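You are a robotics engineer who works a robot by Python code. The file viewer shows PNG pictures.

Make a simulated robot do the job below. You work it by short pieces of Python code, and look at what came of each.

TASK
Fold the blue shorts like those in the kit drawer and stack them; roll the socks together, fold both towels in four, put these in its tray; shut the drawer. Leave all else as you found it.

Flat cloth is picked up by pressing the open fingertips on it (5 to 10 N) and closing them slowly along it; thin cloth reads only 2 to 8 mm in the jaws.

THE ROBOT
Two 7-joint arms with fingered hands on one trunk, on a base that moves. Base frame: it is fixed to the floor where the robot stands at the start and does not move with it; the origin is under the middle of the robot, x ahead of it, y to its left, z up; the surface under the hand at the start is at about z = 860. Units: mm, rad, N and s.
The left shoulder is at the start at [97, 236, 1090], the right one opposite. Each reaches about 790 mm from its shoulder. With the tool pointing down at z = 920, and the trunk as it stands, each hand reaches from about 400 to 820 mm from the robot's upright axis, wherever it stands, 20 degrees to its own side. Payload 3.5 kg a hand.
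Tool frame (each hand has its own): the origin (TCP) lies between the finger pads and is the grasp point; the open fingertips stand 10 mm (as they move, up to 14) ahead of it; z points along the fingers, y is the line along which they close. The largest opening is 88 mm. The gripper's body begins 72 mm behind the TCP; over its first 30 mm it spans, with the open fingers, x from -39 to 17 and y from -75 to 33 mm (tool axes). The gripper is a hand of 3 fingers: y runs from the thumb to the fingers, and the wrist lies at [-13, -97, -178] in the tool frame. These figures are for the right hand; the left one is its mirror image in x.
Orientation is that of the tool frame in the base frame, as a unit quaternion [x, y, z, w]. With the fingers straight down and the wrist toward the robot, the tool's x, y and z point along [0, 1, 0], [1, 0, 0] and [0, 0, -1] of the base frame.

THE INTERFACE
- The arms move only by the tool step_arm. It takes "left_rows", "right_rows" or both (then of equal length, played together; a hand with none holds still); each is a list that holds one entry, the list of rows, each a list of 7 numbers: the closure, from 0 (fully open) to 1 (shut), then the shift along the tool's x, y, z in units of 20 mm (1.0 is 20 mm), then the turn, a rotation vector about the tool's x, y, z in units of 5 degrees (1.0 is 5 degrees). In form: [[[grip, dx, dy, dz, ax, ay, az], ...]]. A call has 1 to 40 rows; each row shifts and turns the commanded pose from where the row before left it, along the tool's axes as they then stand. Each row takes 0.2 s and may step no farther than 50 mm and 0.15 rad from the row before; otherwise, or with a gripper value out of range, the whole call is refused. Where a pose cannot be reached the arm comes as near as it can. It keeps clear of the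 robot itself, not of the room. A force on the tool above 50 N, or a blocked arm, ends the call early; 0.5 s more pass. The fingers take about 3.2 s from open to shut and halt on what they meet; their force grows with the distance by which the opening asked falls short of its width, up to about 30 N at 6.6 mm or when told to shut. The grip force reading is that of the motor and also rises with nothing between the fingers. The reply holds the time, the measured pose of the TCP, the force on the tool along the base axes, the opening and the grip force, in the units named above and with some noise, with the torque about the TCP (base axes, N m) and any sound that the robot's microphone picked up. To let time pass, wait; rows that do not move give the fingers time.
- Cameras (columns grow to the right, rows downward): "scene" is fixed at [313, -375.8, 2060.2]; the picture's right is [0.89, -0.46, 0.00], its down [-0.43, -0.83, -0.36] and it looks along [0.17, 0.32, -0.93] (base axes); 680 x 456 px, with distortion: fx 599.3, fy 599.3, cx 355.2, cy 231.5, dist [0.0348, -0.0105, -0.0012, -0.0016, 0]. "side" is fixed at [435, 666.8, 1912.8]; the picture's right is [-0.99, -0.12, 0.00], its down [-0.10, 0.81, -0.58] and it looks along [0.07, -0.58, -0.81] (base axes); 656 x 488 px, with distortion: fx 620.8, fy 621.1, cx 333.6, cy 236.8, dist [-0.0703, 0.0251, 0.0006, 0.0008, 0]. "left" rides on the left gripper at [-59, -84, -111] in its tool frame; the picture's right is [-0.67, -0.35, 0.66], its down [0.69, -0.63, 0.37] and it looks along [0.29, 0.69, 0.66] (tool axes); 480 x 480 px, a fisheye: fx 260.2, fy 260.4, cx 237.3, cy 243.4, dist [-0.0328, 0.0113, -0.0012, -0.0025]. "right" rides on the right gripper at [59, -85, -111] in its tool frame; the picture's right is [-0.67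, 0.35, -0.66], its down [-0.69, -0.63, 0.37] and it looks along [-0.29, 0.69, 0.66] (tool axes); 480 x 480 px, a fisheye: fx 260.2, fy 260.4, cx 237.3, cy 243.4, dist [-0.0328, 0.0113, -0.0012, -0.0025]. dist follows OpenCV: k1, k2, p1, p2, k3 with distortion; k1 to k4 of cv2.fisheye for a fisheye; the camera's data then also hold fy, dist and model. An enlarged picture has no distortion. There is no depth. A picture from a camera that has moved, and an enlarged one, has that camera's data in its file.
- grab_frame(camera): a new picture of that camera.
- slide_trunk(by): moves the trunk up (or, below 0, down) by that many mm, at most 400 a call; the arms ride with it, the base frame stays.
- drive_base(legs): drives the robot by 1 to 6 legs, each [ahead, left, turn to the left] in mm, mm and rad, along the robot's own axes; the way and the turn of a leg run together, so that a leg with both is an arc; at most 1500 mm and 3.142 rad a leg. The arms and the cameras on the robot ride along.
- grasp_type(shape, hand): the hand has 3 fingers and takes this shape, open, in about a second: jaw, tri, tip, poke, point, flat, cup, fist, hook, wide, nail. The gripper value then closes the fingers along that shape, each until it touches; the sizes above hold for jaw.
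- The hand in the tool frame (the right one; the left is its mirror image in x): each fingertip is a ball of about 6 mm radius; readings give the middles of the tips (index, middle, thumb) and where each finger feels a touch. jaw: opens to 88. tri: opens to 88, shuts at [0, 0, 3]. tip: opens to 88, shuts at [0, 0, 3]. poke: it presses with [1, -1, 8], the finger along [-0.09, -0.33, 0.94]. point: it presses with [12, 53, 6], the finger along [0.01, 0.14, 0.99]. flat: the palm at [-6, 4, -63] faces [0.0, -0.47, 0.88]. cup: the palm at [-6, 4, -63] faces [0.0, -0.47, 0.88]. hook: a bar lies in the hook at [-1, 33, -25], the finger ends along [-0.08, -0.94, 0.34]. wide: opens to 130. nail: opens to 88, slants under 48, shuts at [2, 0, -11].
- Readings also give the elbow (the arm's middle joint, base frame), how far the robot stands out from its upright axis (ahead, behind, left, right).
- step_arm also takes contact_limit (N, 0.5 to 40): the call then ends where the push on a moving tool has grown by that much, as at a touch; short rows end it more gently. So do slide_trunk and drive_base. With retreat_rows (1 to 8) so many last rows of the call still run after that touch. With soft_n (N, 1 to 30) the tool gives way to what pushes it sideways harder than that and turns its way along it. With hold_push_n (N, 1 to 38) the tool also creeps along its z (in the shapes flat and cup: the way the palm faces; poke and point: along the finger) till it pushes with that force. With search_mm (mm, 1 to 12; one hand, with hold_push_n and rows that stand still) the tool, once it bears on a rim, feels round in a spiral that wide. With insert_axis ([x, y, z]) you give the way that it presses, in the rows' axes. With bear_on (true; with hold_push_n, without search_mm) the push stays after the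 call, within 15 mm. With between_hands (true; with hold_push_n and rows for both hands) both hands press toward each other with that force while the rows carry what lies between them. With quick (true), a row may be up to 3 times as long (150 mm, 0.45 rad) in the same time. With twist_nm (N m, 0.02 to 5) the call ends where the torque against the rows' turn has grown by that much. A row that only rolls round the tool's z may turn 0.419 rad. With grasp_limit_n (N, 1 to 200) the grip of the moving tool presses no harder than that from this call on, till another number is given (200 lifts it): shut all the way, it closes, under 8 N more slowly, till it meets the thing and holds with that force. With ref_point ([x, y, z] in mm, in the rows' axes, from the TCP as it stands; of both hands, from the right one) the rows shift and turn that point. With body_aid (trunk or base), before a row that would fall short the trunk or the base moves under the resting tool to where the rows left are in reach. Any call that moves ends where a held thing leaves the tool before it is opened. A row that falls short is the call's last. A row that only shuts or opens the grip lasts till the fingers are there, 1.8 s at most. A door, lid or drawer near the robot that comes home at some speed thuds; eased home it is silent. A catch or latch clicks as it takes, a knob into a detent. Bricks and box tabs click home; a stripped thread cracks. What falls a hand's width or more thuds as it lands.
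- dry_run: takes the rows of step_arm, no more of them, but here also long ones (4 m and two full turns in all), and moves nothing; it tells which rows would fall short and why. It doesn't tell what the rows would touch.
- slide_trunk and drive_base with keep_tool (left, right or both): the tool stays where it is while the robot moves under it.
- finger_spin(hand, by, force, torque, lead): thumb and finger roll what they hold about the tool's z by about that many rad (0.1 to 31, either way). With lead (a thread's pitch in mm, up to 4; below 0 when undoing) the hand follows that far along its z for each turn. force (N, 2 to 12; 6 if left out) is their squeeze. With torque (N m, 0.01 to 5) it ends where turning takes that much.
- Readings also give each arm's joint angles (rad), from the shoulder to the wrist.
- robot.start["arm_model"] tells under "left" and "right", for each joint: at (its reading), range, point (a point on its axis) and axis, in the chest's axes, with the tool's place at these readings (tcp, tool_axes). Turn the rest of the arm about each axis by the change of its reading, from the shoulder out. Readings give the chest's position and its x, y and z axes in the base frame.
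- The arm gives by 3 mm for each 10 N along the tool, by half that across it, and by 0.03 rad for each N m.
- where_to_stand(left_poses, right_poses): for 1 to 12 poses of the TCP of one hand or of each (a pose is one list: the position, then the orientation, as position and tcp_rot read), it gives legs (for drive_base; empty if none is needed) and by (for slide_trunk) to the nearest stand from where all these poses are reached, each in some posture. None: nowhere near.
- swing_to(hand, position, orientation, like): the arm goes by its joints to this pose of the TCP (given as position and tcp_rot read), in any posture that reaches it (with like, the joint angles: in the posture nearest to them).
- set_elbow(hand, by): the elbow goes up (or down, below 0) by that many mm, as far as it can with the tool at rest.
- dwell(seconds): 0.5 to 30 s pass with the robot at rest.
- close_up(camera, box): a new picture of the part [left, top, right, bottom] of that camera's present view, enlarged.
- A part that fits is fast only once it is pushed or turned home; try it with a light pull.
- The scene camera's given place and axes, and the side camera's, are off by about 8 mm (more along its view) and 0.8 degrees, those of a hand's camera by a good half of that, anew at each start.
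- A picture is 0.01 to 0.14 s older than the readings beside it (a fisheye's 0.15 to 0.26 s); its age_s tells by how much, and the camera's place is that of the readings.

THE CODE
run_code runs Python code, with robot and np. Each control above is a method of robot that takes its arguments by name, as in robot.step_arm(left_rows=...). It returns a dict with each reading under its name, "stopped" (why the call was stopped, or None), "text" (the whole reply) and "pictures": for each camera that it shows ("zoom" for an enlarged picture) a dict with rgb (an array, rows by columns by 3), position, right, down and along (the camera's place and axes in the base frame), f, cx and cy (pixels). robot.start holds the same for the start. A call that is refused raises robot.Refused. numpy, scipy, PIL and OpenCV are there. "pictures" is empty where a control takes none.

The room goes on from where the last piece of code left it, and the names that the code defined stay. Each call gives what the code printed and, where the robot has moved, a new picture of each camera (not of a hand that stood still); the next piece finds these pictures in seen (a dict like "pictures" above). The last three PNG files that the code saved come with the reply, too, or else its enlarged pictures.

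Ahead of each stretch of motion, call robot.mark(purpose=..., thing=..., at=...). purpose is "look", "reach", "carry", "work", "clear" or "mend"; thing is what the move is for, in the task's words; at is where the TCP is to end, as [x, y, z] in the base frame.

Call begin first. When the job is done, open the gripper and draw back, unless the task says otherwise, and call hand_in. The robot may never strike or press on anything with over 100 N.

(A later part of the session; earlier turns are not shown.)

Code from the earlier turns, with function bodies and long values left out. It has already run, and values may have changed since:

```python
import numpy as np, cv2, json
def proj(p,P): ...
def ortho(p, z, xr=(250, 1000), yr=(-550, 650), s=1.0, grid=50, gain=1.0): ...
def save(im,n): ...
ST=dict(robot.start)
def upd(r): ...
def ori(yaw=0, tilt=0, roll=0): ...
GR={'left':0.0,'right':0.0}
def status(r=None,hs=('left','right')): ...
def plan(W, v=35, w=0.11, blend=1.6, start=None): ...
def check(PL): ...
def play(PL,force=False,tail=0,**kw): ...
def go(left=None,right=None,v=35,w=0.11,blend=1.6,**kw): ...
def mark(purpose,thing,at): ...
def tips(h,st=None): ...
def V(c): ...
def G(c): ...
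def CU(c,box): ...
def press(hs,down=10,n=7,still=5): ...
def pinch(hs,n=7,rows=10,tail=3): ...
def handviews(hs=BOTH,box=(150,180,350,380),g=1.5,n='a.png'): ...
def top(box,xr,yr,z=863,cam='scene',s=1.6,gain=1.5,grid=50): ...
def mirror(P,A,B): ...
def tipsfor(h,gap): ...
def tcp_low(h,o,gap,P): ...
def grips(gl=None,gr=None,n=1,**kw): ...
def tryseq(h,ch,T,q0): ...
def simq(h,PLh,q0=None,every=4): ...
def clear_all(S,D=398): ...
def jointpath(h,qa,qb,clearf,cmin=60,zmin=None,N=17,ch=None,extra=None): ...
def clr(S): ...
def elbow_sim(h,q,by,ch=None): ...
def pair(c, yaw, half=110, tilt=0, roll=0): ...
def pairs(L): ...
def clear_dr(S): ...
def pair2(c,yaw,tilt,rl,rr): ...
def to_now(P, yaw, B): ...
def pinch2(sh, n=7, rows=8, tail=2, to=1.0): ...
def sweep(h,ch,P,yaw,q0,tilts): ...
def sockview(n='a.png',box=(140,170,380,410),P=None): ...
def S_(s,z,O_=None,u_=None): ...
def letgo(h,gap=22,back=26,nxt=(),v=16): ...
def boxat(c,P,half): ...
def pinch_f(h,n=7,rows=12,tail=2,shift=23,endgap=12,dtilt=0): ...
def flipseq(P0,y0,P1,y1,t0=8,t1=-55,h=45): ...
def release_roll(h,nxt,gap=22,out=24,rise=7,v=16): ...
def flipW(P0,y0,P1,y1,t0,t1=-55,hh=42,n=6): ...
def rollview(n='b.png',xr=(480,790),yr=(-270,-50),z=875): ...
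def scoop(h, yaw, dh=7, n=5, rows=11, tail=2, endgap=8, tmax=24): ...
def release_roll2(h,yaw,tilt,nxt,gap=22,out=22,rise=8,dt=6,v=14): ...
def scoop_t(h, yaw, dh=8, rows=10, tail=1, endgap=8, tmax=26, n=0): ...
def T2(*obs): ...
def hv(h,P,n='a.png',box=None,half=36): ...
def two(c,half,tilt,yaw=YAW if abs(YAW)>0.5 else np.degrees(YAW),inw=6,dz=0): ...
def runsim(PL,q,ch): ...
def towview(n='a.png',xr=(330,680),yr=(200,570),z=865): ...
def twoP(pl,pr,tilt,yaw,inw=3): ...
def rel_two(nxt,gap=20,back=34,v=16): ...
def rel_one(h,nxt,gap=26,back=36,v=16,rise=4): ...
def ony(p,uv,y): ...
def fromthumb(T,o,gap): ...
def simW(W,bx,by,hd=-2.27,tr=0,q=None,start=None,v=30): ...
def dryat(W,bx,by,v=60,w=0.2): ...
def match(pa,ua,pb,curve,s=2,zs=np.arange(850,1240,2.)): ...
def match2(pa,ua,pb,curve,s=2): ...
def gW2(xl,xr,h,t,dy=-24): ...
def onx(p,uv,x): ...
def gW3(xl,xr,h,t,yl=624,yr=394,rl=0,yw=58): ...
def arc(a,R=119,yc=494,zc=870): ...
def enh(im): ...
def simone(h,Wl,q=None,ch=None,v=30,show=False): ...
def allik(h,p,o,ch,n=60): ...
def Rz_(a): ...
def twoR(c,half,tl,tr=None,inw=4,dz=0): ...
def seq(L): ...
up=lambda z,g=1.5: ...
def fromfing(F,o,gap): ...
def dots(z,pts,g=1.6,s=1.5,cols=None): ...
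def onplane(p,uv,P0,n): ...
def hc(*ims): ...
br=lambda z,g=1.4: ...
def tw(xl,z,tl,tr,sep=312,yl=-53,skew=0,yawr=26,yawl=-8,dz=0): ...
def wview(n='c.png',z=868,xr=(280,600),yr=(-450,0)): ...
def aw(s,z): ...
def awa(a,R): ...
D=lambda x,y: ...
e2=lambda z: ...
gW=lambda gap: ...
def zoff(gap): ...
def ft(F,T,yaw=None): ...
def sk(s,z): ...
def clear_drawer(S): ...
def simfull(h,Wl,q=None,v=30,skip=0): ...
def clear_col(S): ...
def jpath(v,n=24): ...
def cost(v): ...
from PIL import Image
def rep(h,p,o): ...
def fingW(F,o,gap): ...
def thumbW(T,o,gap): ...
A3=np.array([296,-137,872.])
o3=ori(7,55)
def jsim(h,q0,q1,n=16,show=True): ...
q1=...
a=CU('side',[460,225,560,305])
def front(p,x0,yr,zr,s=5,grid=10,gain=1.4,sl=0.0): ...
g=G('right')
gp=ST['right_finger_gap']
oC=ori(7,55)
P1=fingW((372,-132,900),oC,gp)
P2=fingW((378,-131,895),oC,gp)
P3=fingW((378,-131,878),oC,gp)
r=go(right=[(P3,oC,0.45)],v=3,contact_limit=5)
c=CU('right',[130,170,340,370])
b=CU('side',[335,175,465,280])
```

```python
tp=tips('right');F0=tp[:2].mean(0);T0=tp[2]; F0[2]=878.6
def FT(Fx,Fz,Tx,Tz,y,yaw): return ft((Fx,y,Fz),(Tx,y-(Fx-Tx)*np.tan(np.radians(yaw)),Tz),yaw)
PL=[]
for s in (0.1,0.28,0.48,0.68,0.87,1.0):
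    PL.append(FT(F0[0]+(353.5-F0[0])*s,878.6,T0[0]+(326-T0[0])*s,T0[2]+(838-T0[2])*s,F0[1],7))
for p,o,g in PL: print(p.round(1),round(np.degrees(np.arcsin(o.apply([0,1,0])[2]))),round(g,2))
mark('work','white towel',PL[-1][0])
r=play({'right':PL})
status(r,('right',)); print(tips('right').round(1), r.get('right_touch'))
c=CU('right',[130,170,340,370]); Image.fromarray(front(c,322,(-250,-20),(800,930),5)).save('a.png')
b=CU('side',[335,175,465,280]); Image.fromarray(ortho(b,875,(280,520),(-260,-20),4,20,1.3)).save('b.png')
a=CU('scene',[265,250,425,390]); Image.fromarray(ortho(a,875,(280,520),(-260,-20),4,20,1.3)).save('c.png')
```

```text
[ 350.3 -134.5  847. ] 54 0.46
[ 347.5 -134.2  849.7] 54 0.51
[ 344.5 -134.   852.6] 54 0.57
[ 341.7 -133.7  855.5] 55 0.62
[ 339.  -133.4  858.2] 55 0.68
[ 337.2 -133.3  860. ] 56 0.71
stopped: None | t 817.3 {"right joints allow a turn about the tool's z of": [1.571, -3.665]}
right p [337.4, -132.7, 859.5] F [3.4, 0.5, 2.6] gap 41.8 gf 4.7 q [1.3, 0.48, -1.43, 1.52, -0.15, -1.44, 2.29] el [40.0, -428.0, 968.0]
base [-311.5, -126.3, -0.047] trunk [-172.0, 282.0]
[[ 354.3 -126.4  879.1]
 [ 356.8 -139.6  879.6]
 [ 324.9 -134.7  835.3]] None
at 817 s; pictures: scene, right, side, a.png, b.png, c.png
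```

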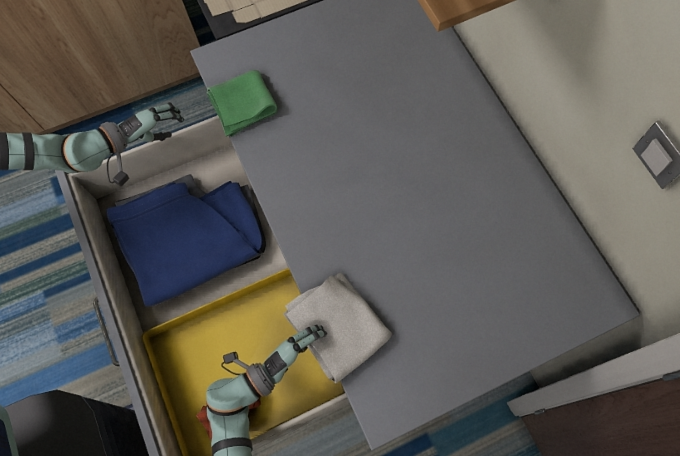

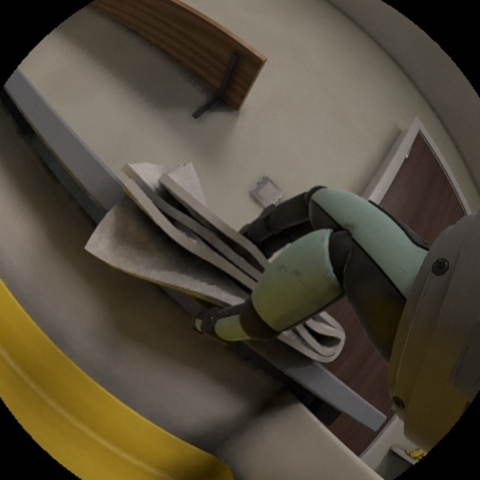

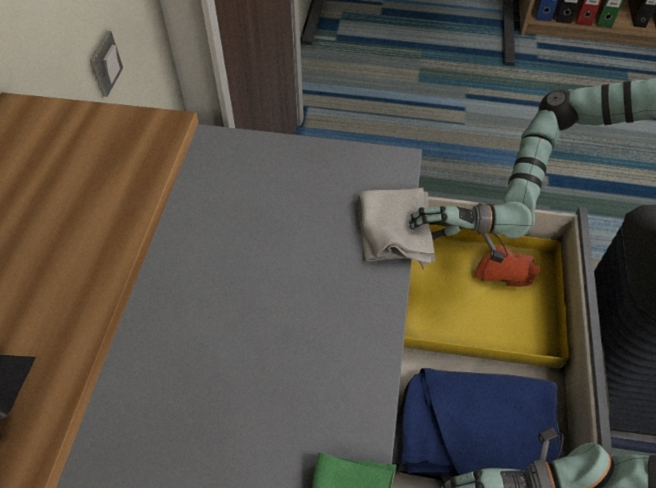

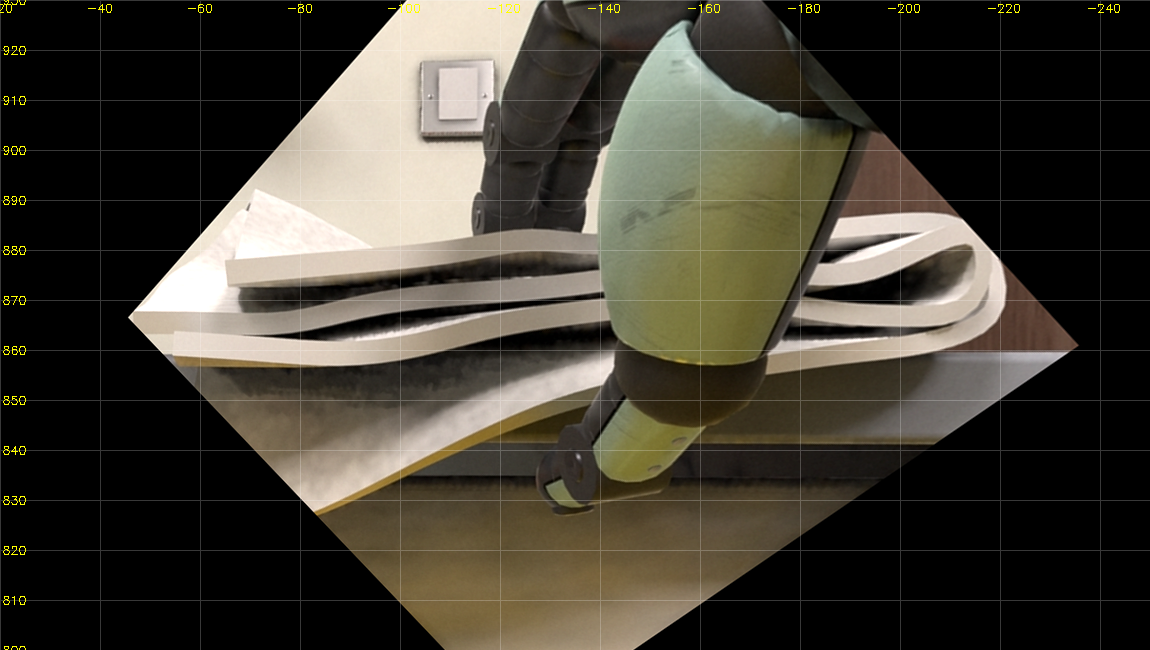

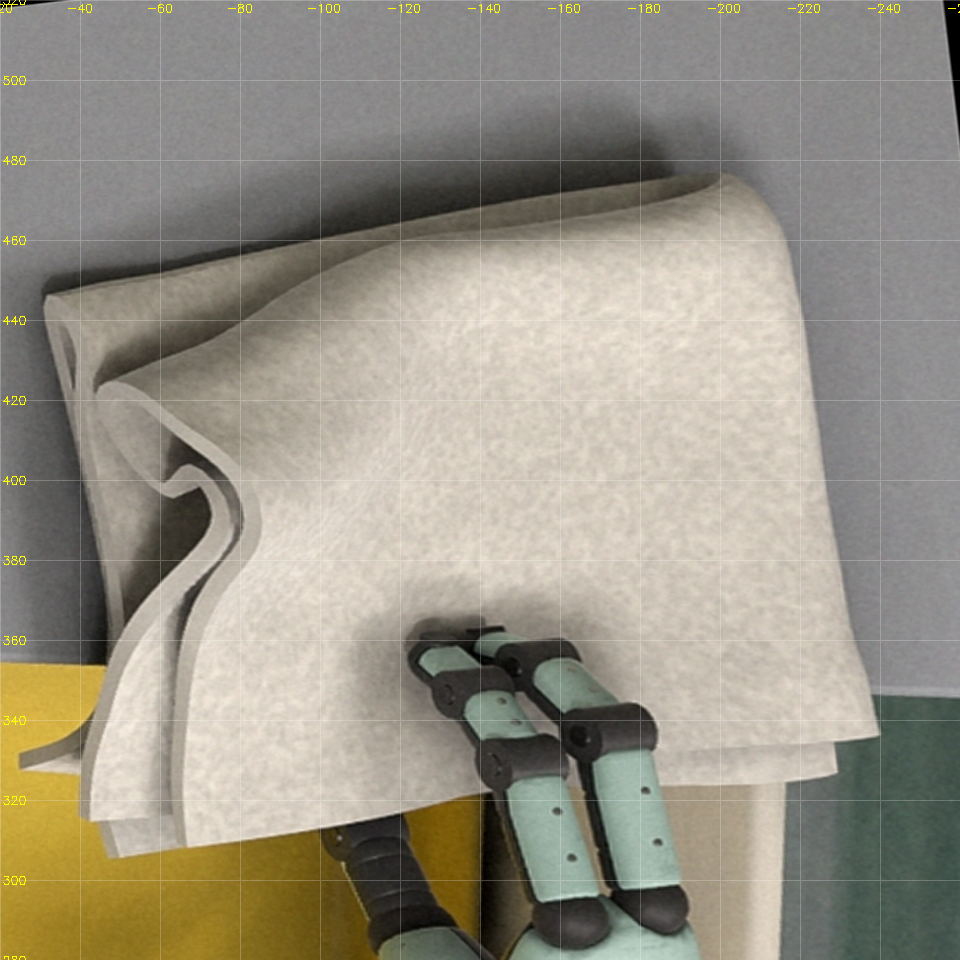

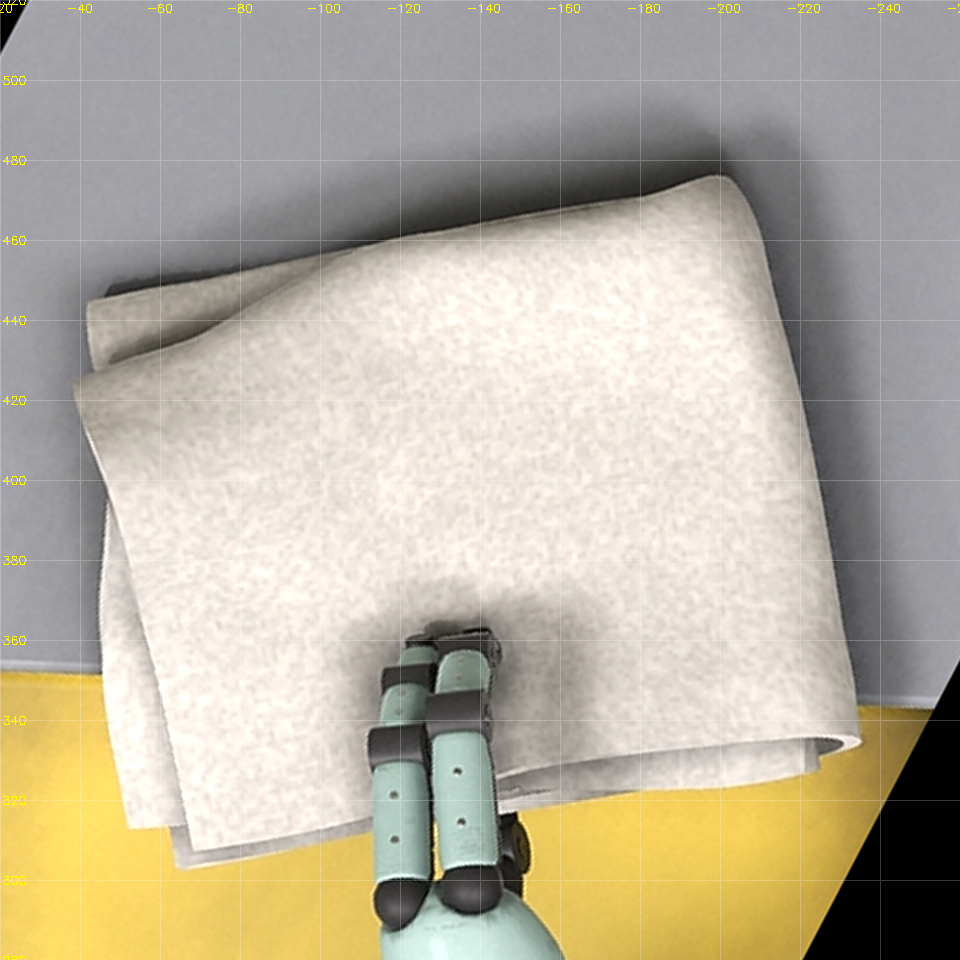

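```python
yF=-133
PL=[FT(355.5,879,Tx,Tz,yF,7) for Tx,Tz in ((330,837),(334.5,842),(337.5,849))]+[FT(355.5,880,339,856,yF,7),FT(356,882,340,863,yF,7),FT(356,884,341.5,868,yF,7)]
for p,o,g in PL: print(p.round(1),round(np.degrees(np.arcsin(o.apply([0,1,0])[2]))),round(g,2))
p,o,g=PL[-1]; PL+=[(p,o,0.97),(p,o,1.0),(p,o,1.0)]
mark('reach','white towel',p)
r=play({'right':PL})
status(r,('right',)); print(tips('right').round(1), r.get('right_touch'))
c=CU('right',[110,150,350,390]); Image.fromarray(front(c,322,(-250,-20),(800,930),5)).save('a.png')
b=CU('side',[335,175,465,280]); Image.fromarray(b['rgb']).save('b.png')
Image.fromarray(c['rgb']).resize((900,900),Image.LANCZOS).save('c.png')
```

```text
[ 340.1 -133.9  859.6] 59 0.71
[ 342.3 -133.6  862. ] 60 0.76
[ 343.8 -133.4  865.6] 59 0.82
[ 344.7 -133.3  869.7] 55 0.87
[ 345.6 -133.3  874.4] 50 0.9
[ 346.4 -133.2  878. ] 48 0.93
stopped: None | t 819.8 {'left_mean force': [1.94, -1.1, -0.29], 'right_mean force': [1.28, 0.38, -0.49], "right joints allow a turn about the tool's z of": [1.571, -3.491]}
right p [345.9, -133.7, 877.7] F [1.4, 0.5, -0.4] gap 15.6 gf 13.1 q [1.37, 0.52, -1.38, 1.57, 0.08, -1.4, 2.14] el [50.0, -433.0, 994.0]
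base [-311.5, -126.3, -0.047] trunk [-172.0, 282.0]
[[ 356.4 -128.5  885.8]
 [ 357.8 -140.9  885.1]
 [ 341.5 -133.   872.7]] None
at 820 s; pictures: scene, right, side, a.png, b.png, c.png
```

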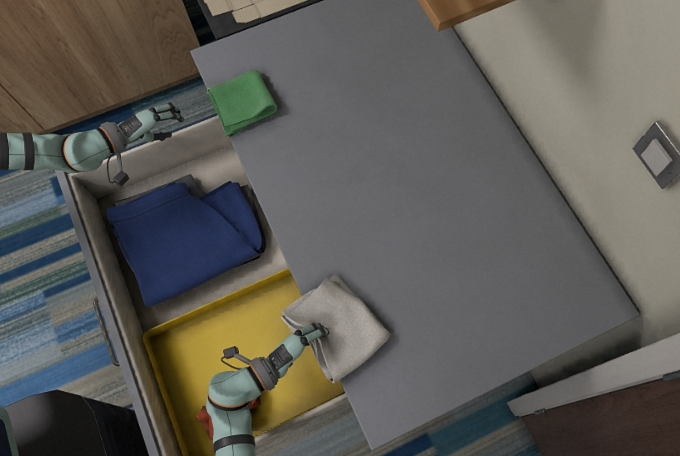

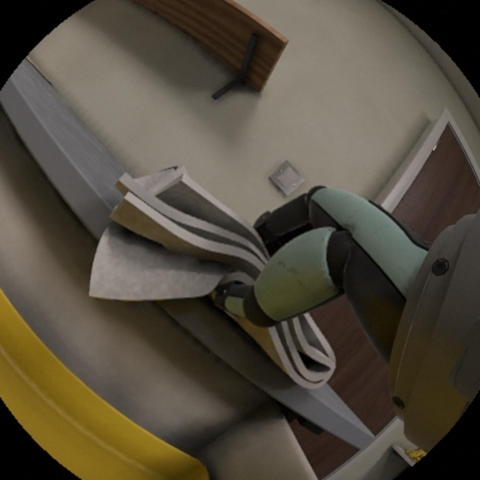

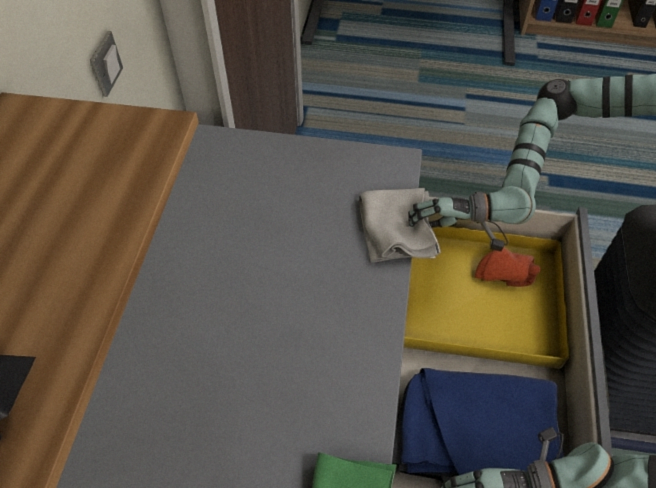

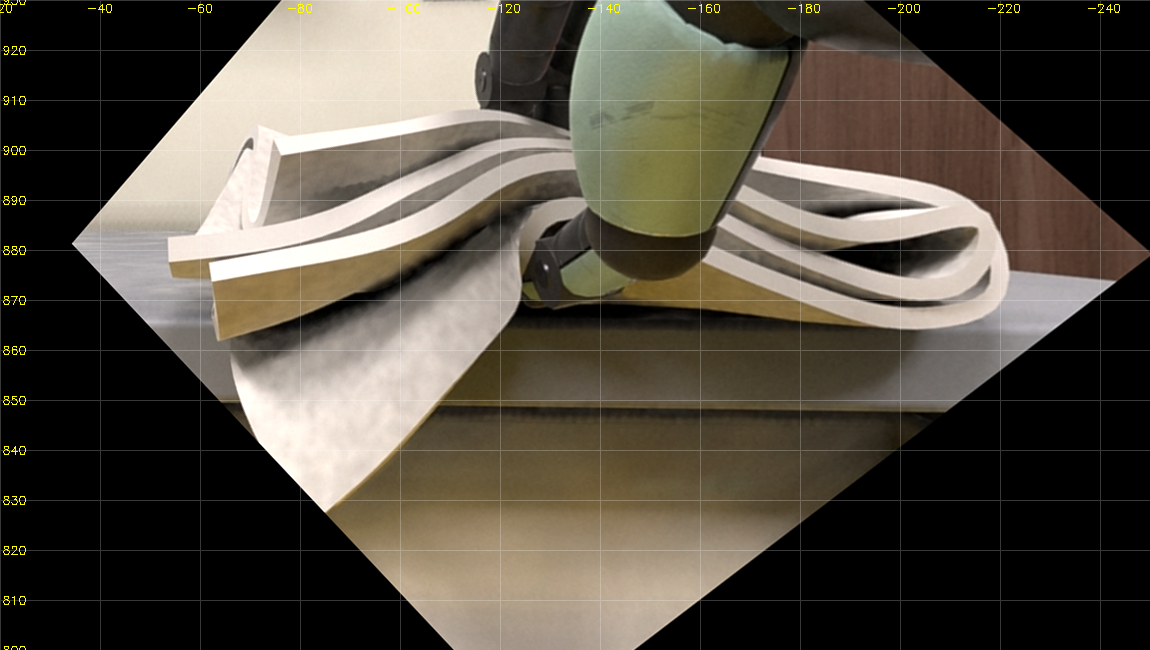

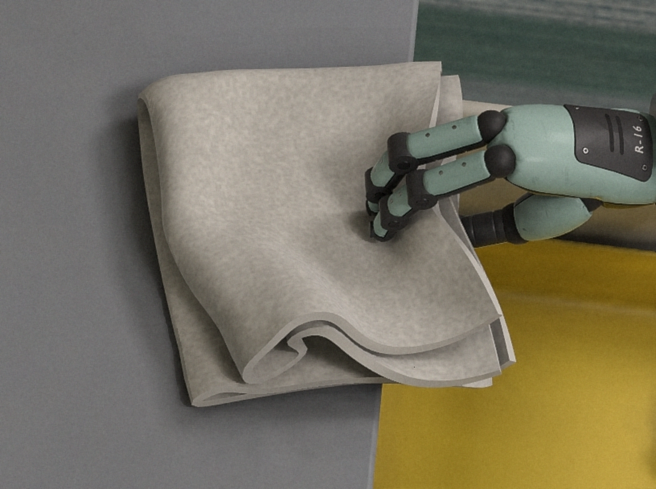

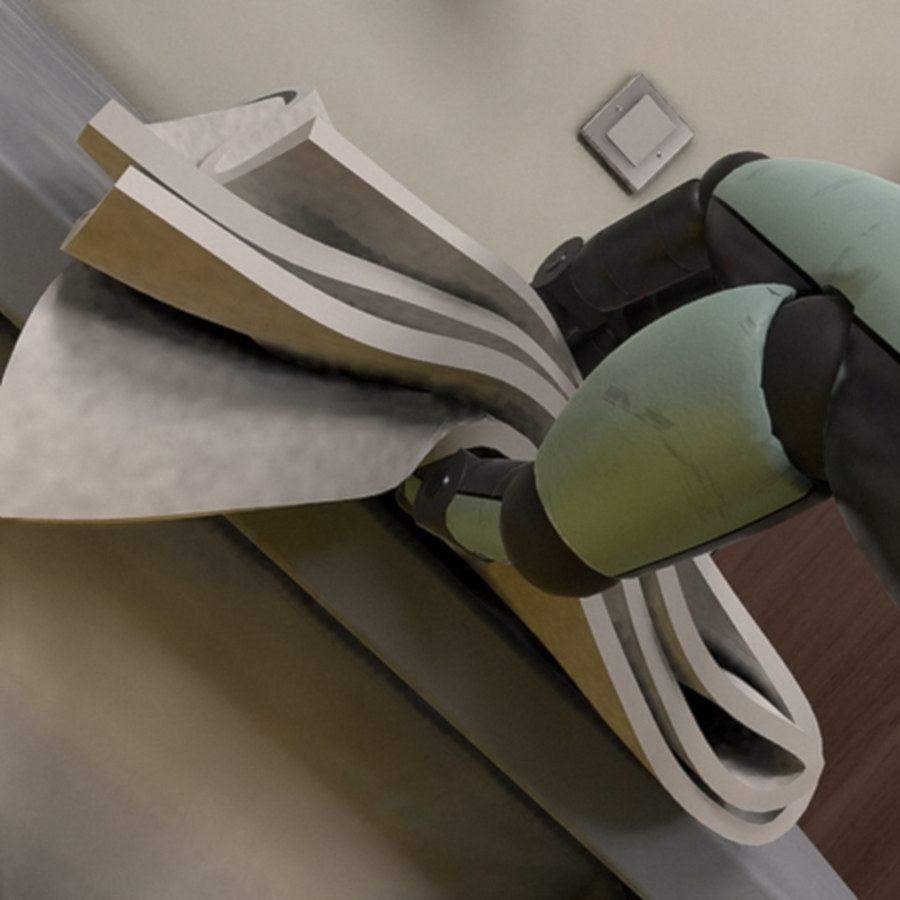

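```python
W=[((338,-130,915),ori(6,46),1),((322,-112,965),ori(3,42),1),((296,-85,985),ori(-2,40),1)]
print(simfull('right',W))
mark('carry','white towel',W[-1][0])
r=go(right=W,v=14)
status(r,('right',)); print(tips('right').round(1), r.get('right_touch'))
c=CU('right',[20,130,360,470]); Image.fromarray(c['rgb']).resize((900,900),Image.LANCZOS).save('c.png')
b=CU('side',[375,170,505,290]); Image.fromarray(b['rgb']).save('b.png')
a=CU('scene',[225,230,385,380]); Image.fromarray(a['rgb']).save('a.png')
```

```text
(array([ 1.48,  0.35, -1.11,  1.69,  0.59, -1.94,  2.03]), {'marg': 0.75, 'err': 0.0, 'drawer': 91, 'env': 74, 'jump': 0.18, 'n': 6})
stopped: None | t 822.5 {"right joints allow a turn about the tool's z of": [1.047, -1.396]}
right p [296.7, -85.4, 985.1] F [2.5, -0.1, -0.9] gap 13.6 gf 12.7 q [1.47, 0.35, -1.09, 1.7, 0.59, -1.96, 2.03] el [65.0, -374.0, 1015.0]
base [-311.5, -126.3, -0.047] trunk [-172.0, 282.0]
[[308.1 -81.1 990.4]
 [308.2 -94.4 991. ]
 [291.3 -84.8 979.1]] None
at 823 s; pictures: scene, right, side, c.png, b.png, a.png
```

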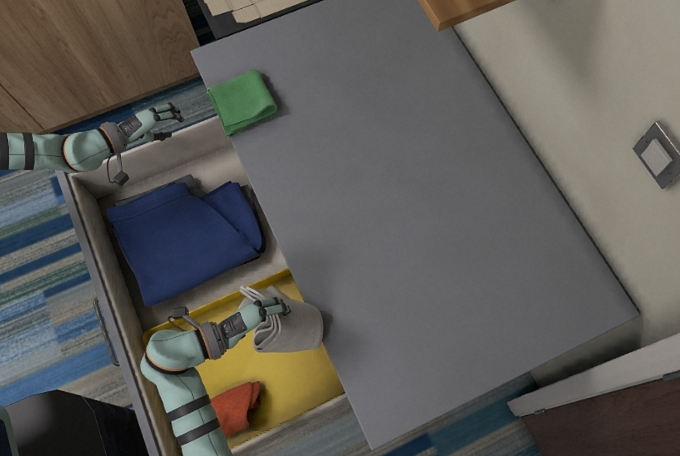

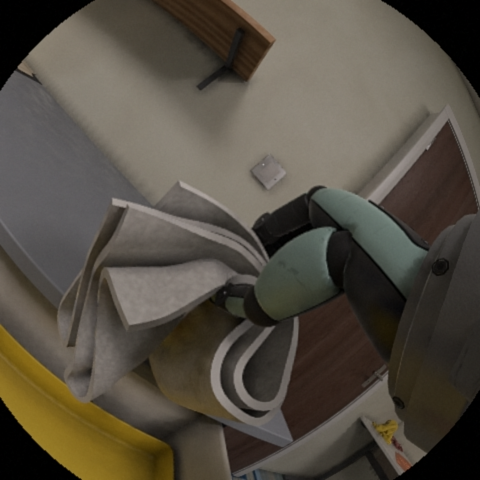

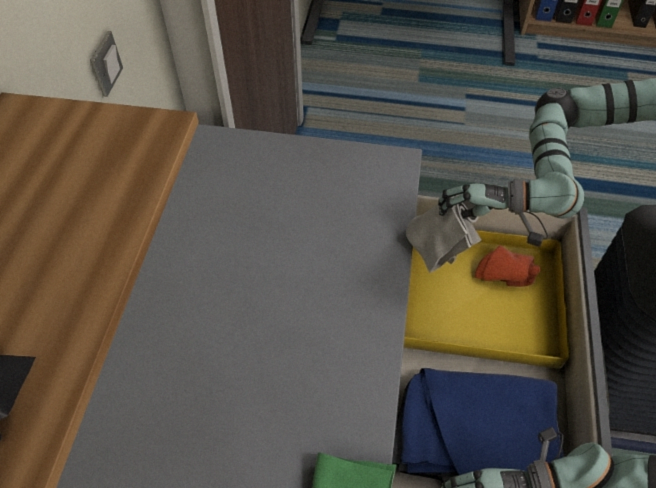

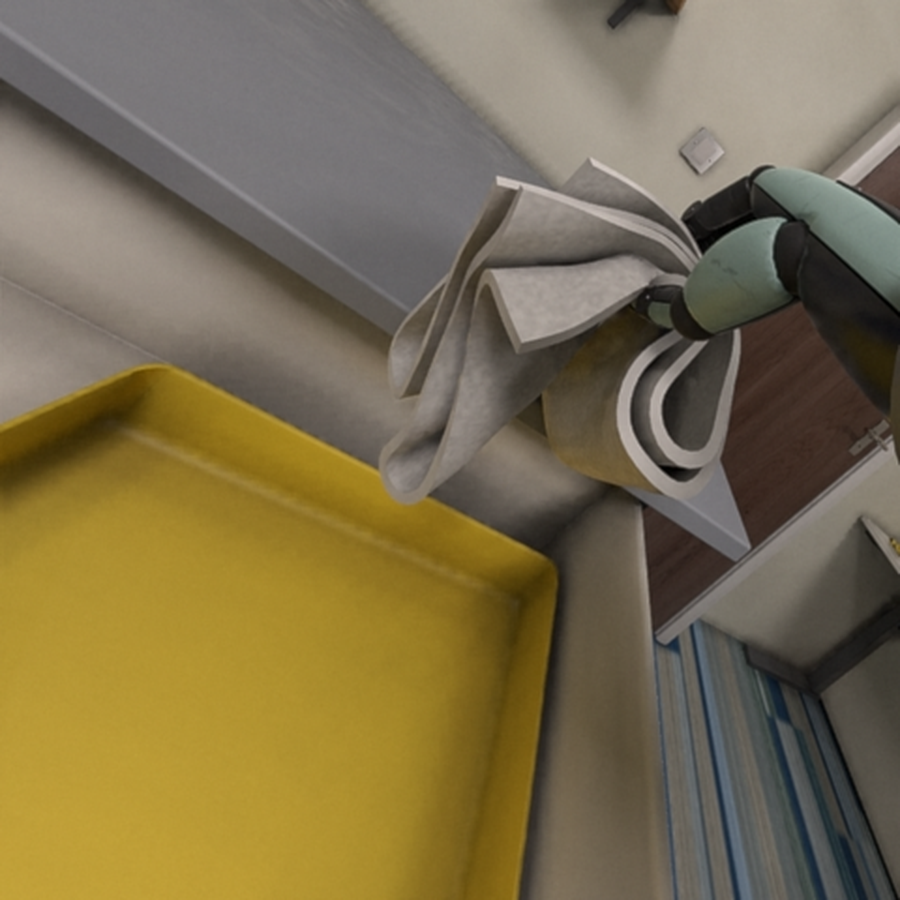

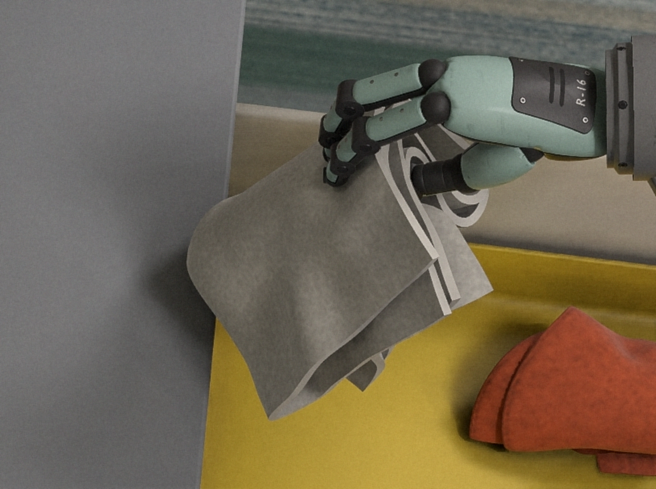

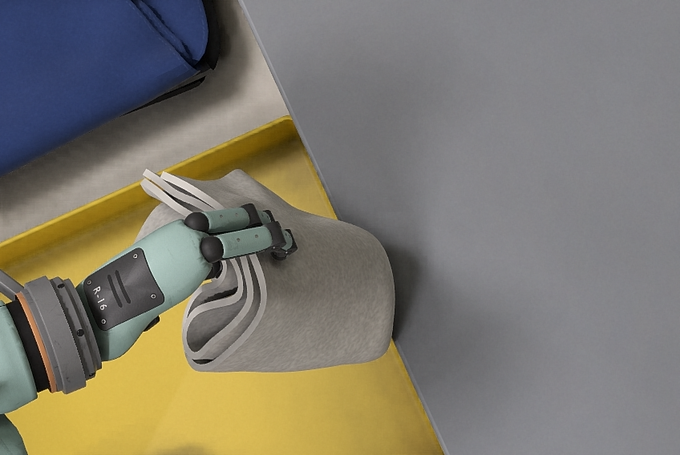

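```python
sc=900/c['rgb'].shape[0]
print('spine near end',T2((b,(483,210),1),(a,(193,366),1),(c,(690,495),sc)))
print('far corner',T2((b,(192,245),1),(a,(388,345),1)))
print('top flap left bulb',T2((b,(272,418),1),(a,(240,170),1)), T2((b,(272,418),1),(c,(392,365),sc)))
print('bottom flap left bulb',T2((b,(364,390),1),(c,(405,498),sc)))
print('D corner',T2((b,(492,290),1),(c,(520,350),sc)))
print('A corner',T2((b,(435,260),1),(c,(590,160),sc)))
s1=CU('side',[400,215,580,375]); s2=CU('scene',[135,255,355,456])
save(hc(ortho(s1,715,(-20,370),(-260,90),2.4,25,1.3),ortho(s2,715,(-20,370),(-260,90),2.4,25,1.3)),'a.png')
```

```text
spine near end (array([ 231.1, -118.2,  947.8]), [12.9, 5.9, 10.3])
far corner (array([ 354. , -147.6,  835. ]), [10.0, 10.0])
top flap left bulb (array([315.8,  -8. , 888.2]), [8.3, 8.3]) (array([320.6, -29.8, 855.8]), [0.0, 0.0])
bottom flap left bulb (array([274.8, -67.3, 843.4]), [6.1, 6.1])
D corner (array([232.2, -43.9, 964.1]), [1.5, 1.5])
A corner (array([ 266.6,  -23.8, 1008.3]), [0.7, 0.7])
at 825 s; pictures: a.png
```

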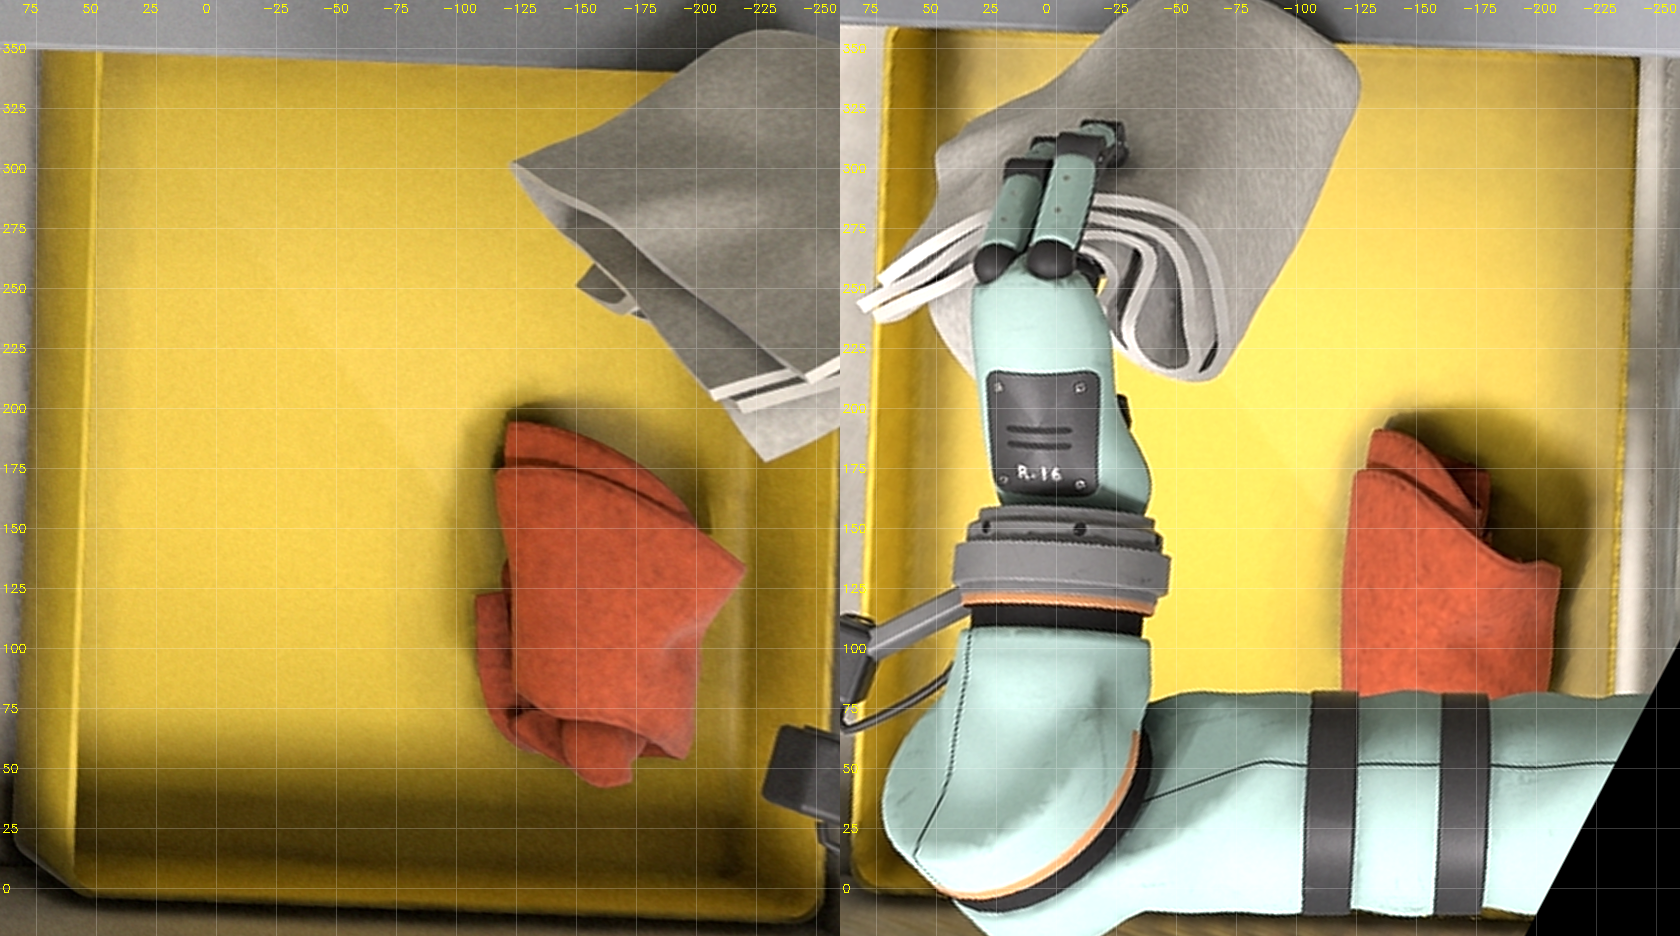

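```python
W=[((245,-62,960),ori(-4,25),1),((185,-44,895),ori(-5,5),1),((172,-42,858),ori(-5,-5),1)]
W2=[((200,-42,820),ori(-5,-18),1),((250,-42,765),ori(-5,-28),1),((282,-42,728),ori(-5,-22),1)]
print(simfull('right',W),simfull('right',W+W2)); print(check(plan({'right':W+W2},16)))
mark('carry','white towel',W2[-1][0])
r=go(right=W,v=16,w=0.09)
status(r,('right',)); print(tips('right').round(1), r.get('right_touch'))
c=CU('right',[20,130,360,470]); Image.fromarray(c['rgb']).resize((900,900),Image.LANCZOS).save('c.png')
b=CU('side',[420,220,570,360]); Image.fromarray(b['rgb']).save('b.png')
a=CU('scene',[160,270,320,420]); Image.fromarray(a['rgb']).save('a.png')
```

```text
(array([ 1.18, -0.02, -0.78,  1.58,  1.18, -2.49,  2.15]), {'marg': 0.35, 'err': 0.1, 'drawer': 47, 'env': 173, 'jump': 0.08, 'n': 12}) (array([ 1.49, -0.18, -0.82,  0.36,  1.06, -1.44,  1.28]), {'marg': 0.22, 'err': 13.4, 'drawer': 50, 'env': 31, 'jump': 0.36, 'n': 19})
["right hand would fall short: row 23, 24 (row 23: the arm would meet the robot's body; short by 4.0 mm and 0.0 rad; the last pose is in reach with the trunk moved by -100.0 mm; with body_aid the robot looks for a place from which the rows are in reach)"]
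stopped: None | t 829.4 {"right joints allow a turn about the tool's z of": [0.698, -2.793]}
right p [171.7, -41.9, 857.7] F [-0.8, 0.2, 0.1] gap 11.2 gf 13.0 q [1.43, 0.18, -1.06, 1.61, 1.43, -2.27, 2.32] el [54.0, -329.0, 990.0]
base [-311.5, -126.3, -0.047] trunk [-172.0, 282.0]
[[182.  -38.3 854.5]
 [180.1 -51.6 854.9]
 [161.9 -40.  856.6]] None
at 830 s; pictures: scene, right, side, c.png, b.png, a.png
```

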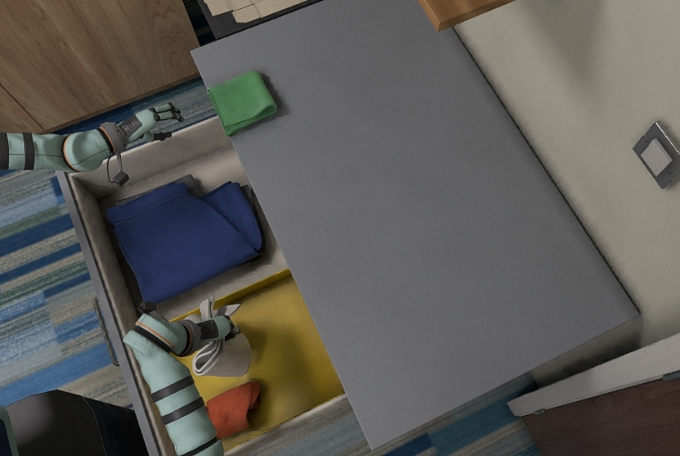

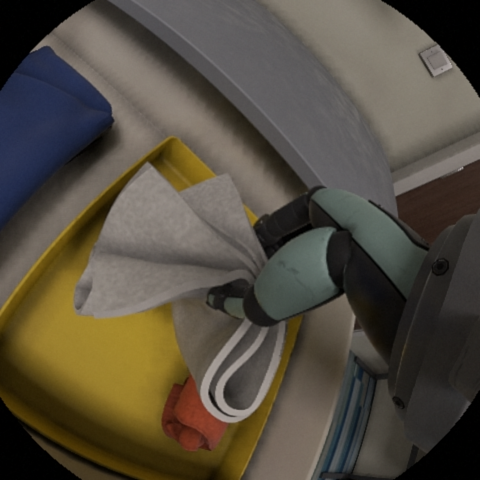

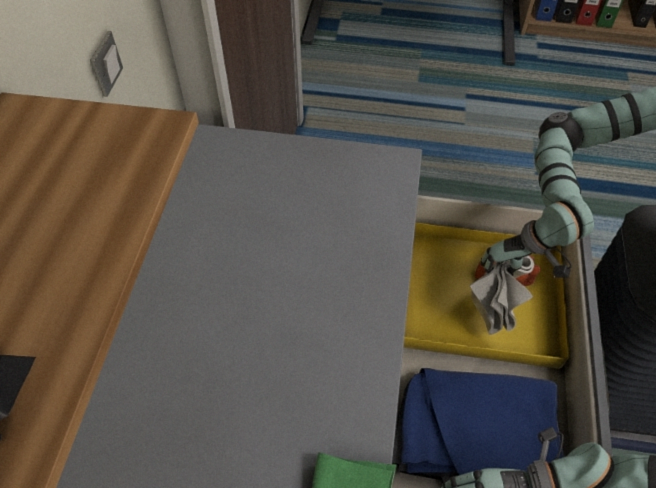

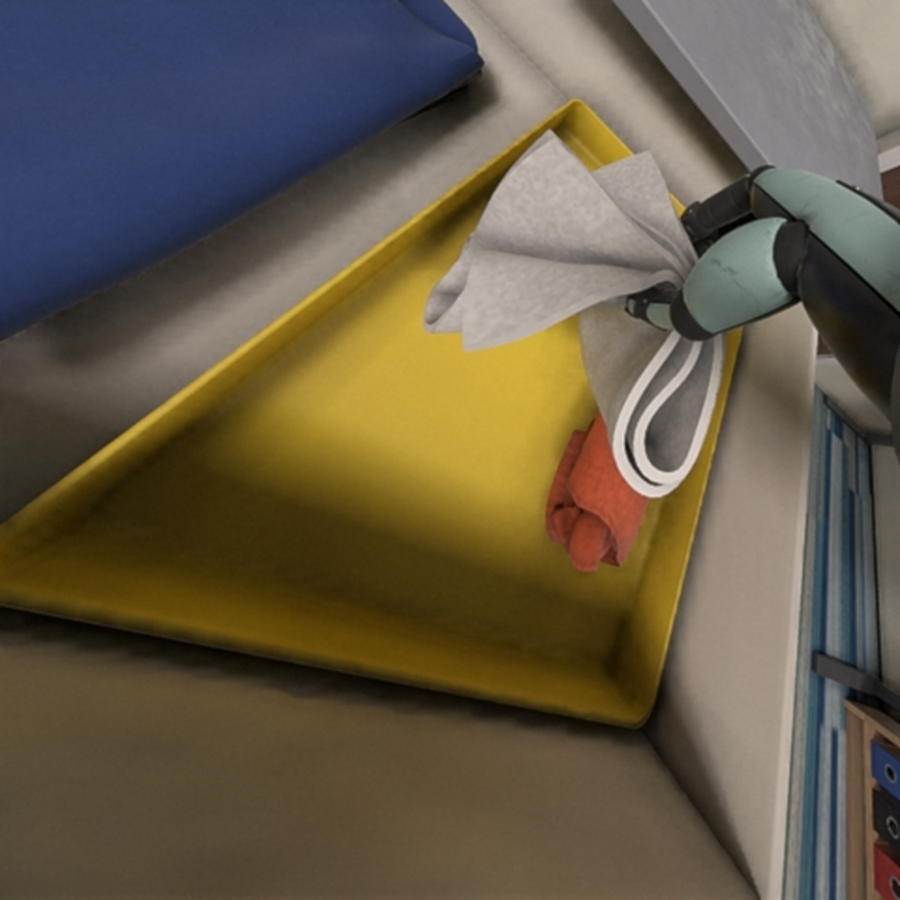

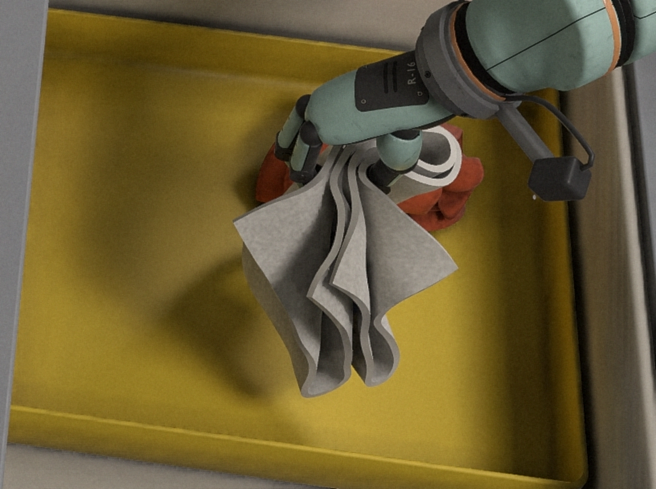

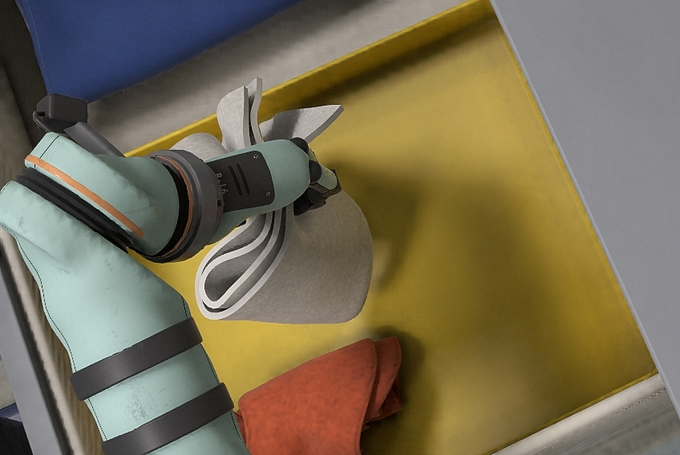

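```python
sc=900/c['rgb'].shape[0]
print('A corner',T2((b,(233,222),1),(a,(343,105),1),(c,(650,152),sc)))
print('D corner',T2((b,(457,268),1),(c,(467,350),sc)))
print('C corner',T2((b,(333,284),1),(c,(552,130),sc)))
print('spine near',T2((b,(455,165),1),(a,(205,316),1),(c,(650,495),sc)))
print('bulb CD',T2((b,(372,386),1),(c,(427,328),sc)))
for end in ([(282,-42,728),-22],[(290,-50,725),-12],[(295,-55,722),-8],[(275,-55,722),-15],[(300,-55,720),0]):
    W2=[((200,-42,820),ori(-5,-15),1),((255,-42,780),ori(-5,-20),1),(end[0],ori(-5,end[1]),1)]
    print(end,simfull('right',W2),[l[:150] for l in check(plan({'right':W2},16))])
print(ST['chest position'],ST['chest axes'])
```

```text
A corner (array([236.3,  -5.5, 864.1]), [2.0, 0.6, 1.8])
D corner (array([111.5,   8.8, 865. ]), [0.3, 0.3])
C corner (array([185.3,  35.6, 878.8]), [0.6, 0.6])
spine near (array([ 98.5, -85.3, 842.7]), [6.9, 1.6, 6.2])
bulb CD (array([126.6,  19.1, 732.3]), [2.6, 2.6])
[(282, -42, 728), -22] (array([ 1.59, -0.25, -0.97,  0.13,  1.25, -1.31,  1.16]), {'marg': 0.09, 'err': 15.4, 'drawer': 116, 'env': 31, 'jump': 0.52, 'n': 8}) ["right hand would fall short: row 12, 13 (row 12: the arm would meet the robot's body; short by 8.0 mm and 0.0 rad; the last pose is in reach with the "]
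[(290, -50, 725), -12] (array([ 1.45, -0.09, -1.06,  0.57,  1.06, -1.36,  1.44]), {'marg': 0.31, 'err': 0.2, 'drawer': 108, 'env': 29, 'jump': 0.19, 'n': 9}) ['every row is in reach']
[(295, -55, 722), -8] (array([ 1.42, -0.04, -1.1 ,  0.67,  0.99, -1.35,  1.52]), {'marg': 0.36, 'err': 0.2, 'drawer': 100, 'env': 30, 'jump': 0.21, 'n': 9}) ['every row is in reach']
[(275, -55, 722), -15] (array([ 1.41, -0.04, -1.05,  0.68,  1.11, -1.45,  1.49]), {'marg': 0.36, 'err': 0.3, 'drawer': 100, 'env': 40, 'jump': 0.19, 'n': 9}) ['every row is in reach']
[(300, -55, 720), 0] (array([ 1.38, -0.  , -1.18,  0.8 ,  0.84, -1.34,  1.67]), {'marg': 0.4, 'err': 0.2, 'drawer': 89, 'env': 36, 'jump': 0.2, 'n': 11}) ['every row is in reach']
[-273.6, -126.7, 1091.1] [[0.9759, -0.047, -0.2129], [0.0476, 0.9989, -0.0022], [0.2128, -0.008, 0.9771]]
at 831 s; pictures: scene, side
```

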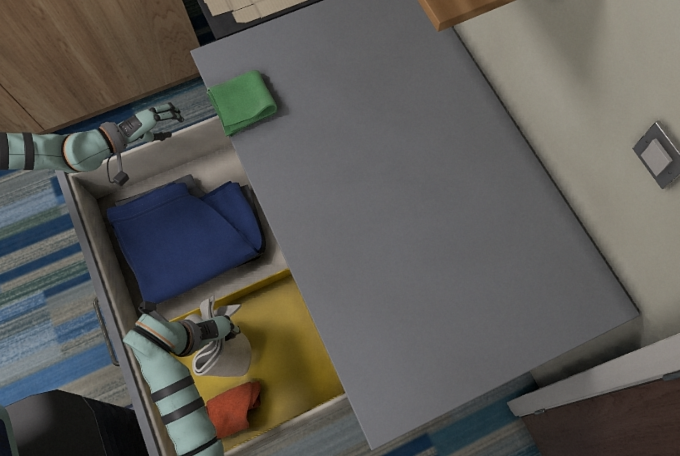

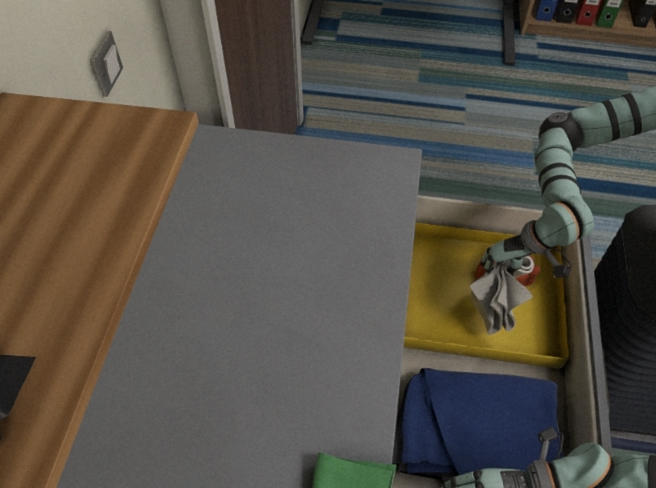

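```python
W=[((186,-42,822),ori(-5,-13),1),((243,-42,785),ori(-5,-22),1)]
r=go(right=W,v=12,w=0.08)
status(r,('right',)); print(tips('right').round(1), r.get('right_touch'))
def look3(bs=[400,220,550,360],bc=[170,260,330,410],br_=[20,130,360,470],h='right'):
    global a,b,c
    c=CU(h,br_); Image.fromarray(c['rgb']).resize((900,int(900*c['rgb'].shape[0]/c['rgb'].shape[1])),Image.LANCZOS).save('c.png')
    b=CU('side',bs); Image.fromarray(np.clip(b['rgb']*1.25,0,255).astype(np.uint8)).save('b.png')
    a=CU('scene',bc); Image.fromarray(a['rgb']).save('a.png')
look3()
```

```text
stopped: None | t 833.4 {"right joints allow a turn about the tool's z of": [0.349, -1.396]}
right p [244.1, -41.1, 786.1] F [-1.7, -0.4, -1.1] gap 10.9 gf 13.1 q [1.45, 0.02, -0.95, 0.92, 1.34, -1.81, 1.68] el [45.0, -285.0, 990.0]
base [-311.5, -126.3, -0.047] trunk [-172.0, 282.0]
[[252.9 -37.2 780.2]
 [251.3 -50.6 780.7]
 [234.1 -40.1 787.6]] None
at 834 s; pictures: scene, right, side, c.png, b.png, a.png
```

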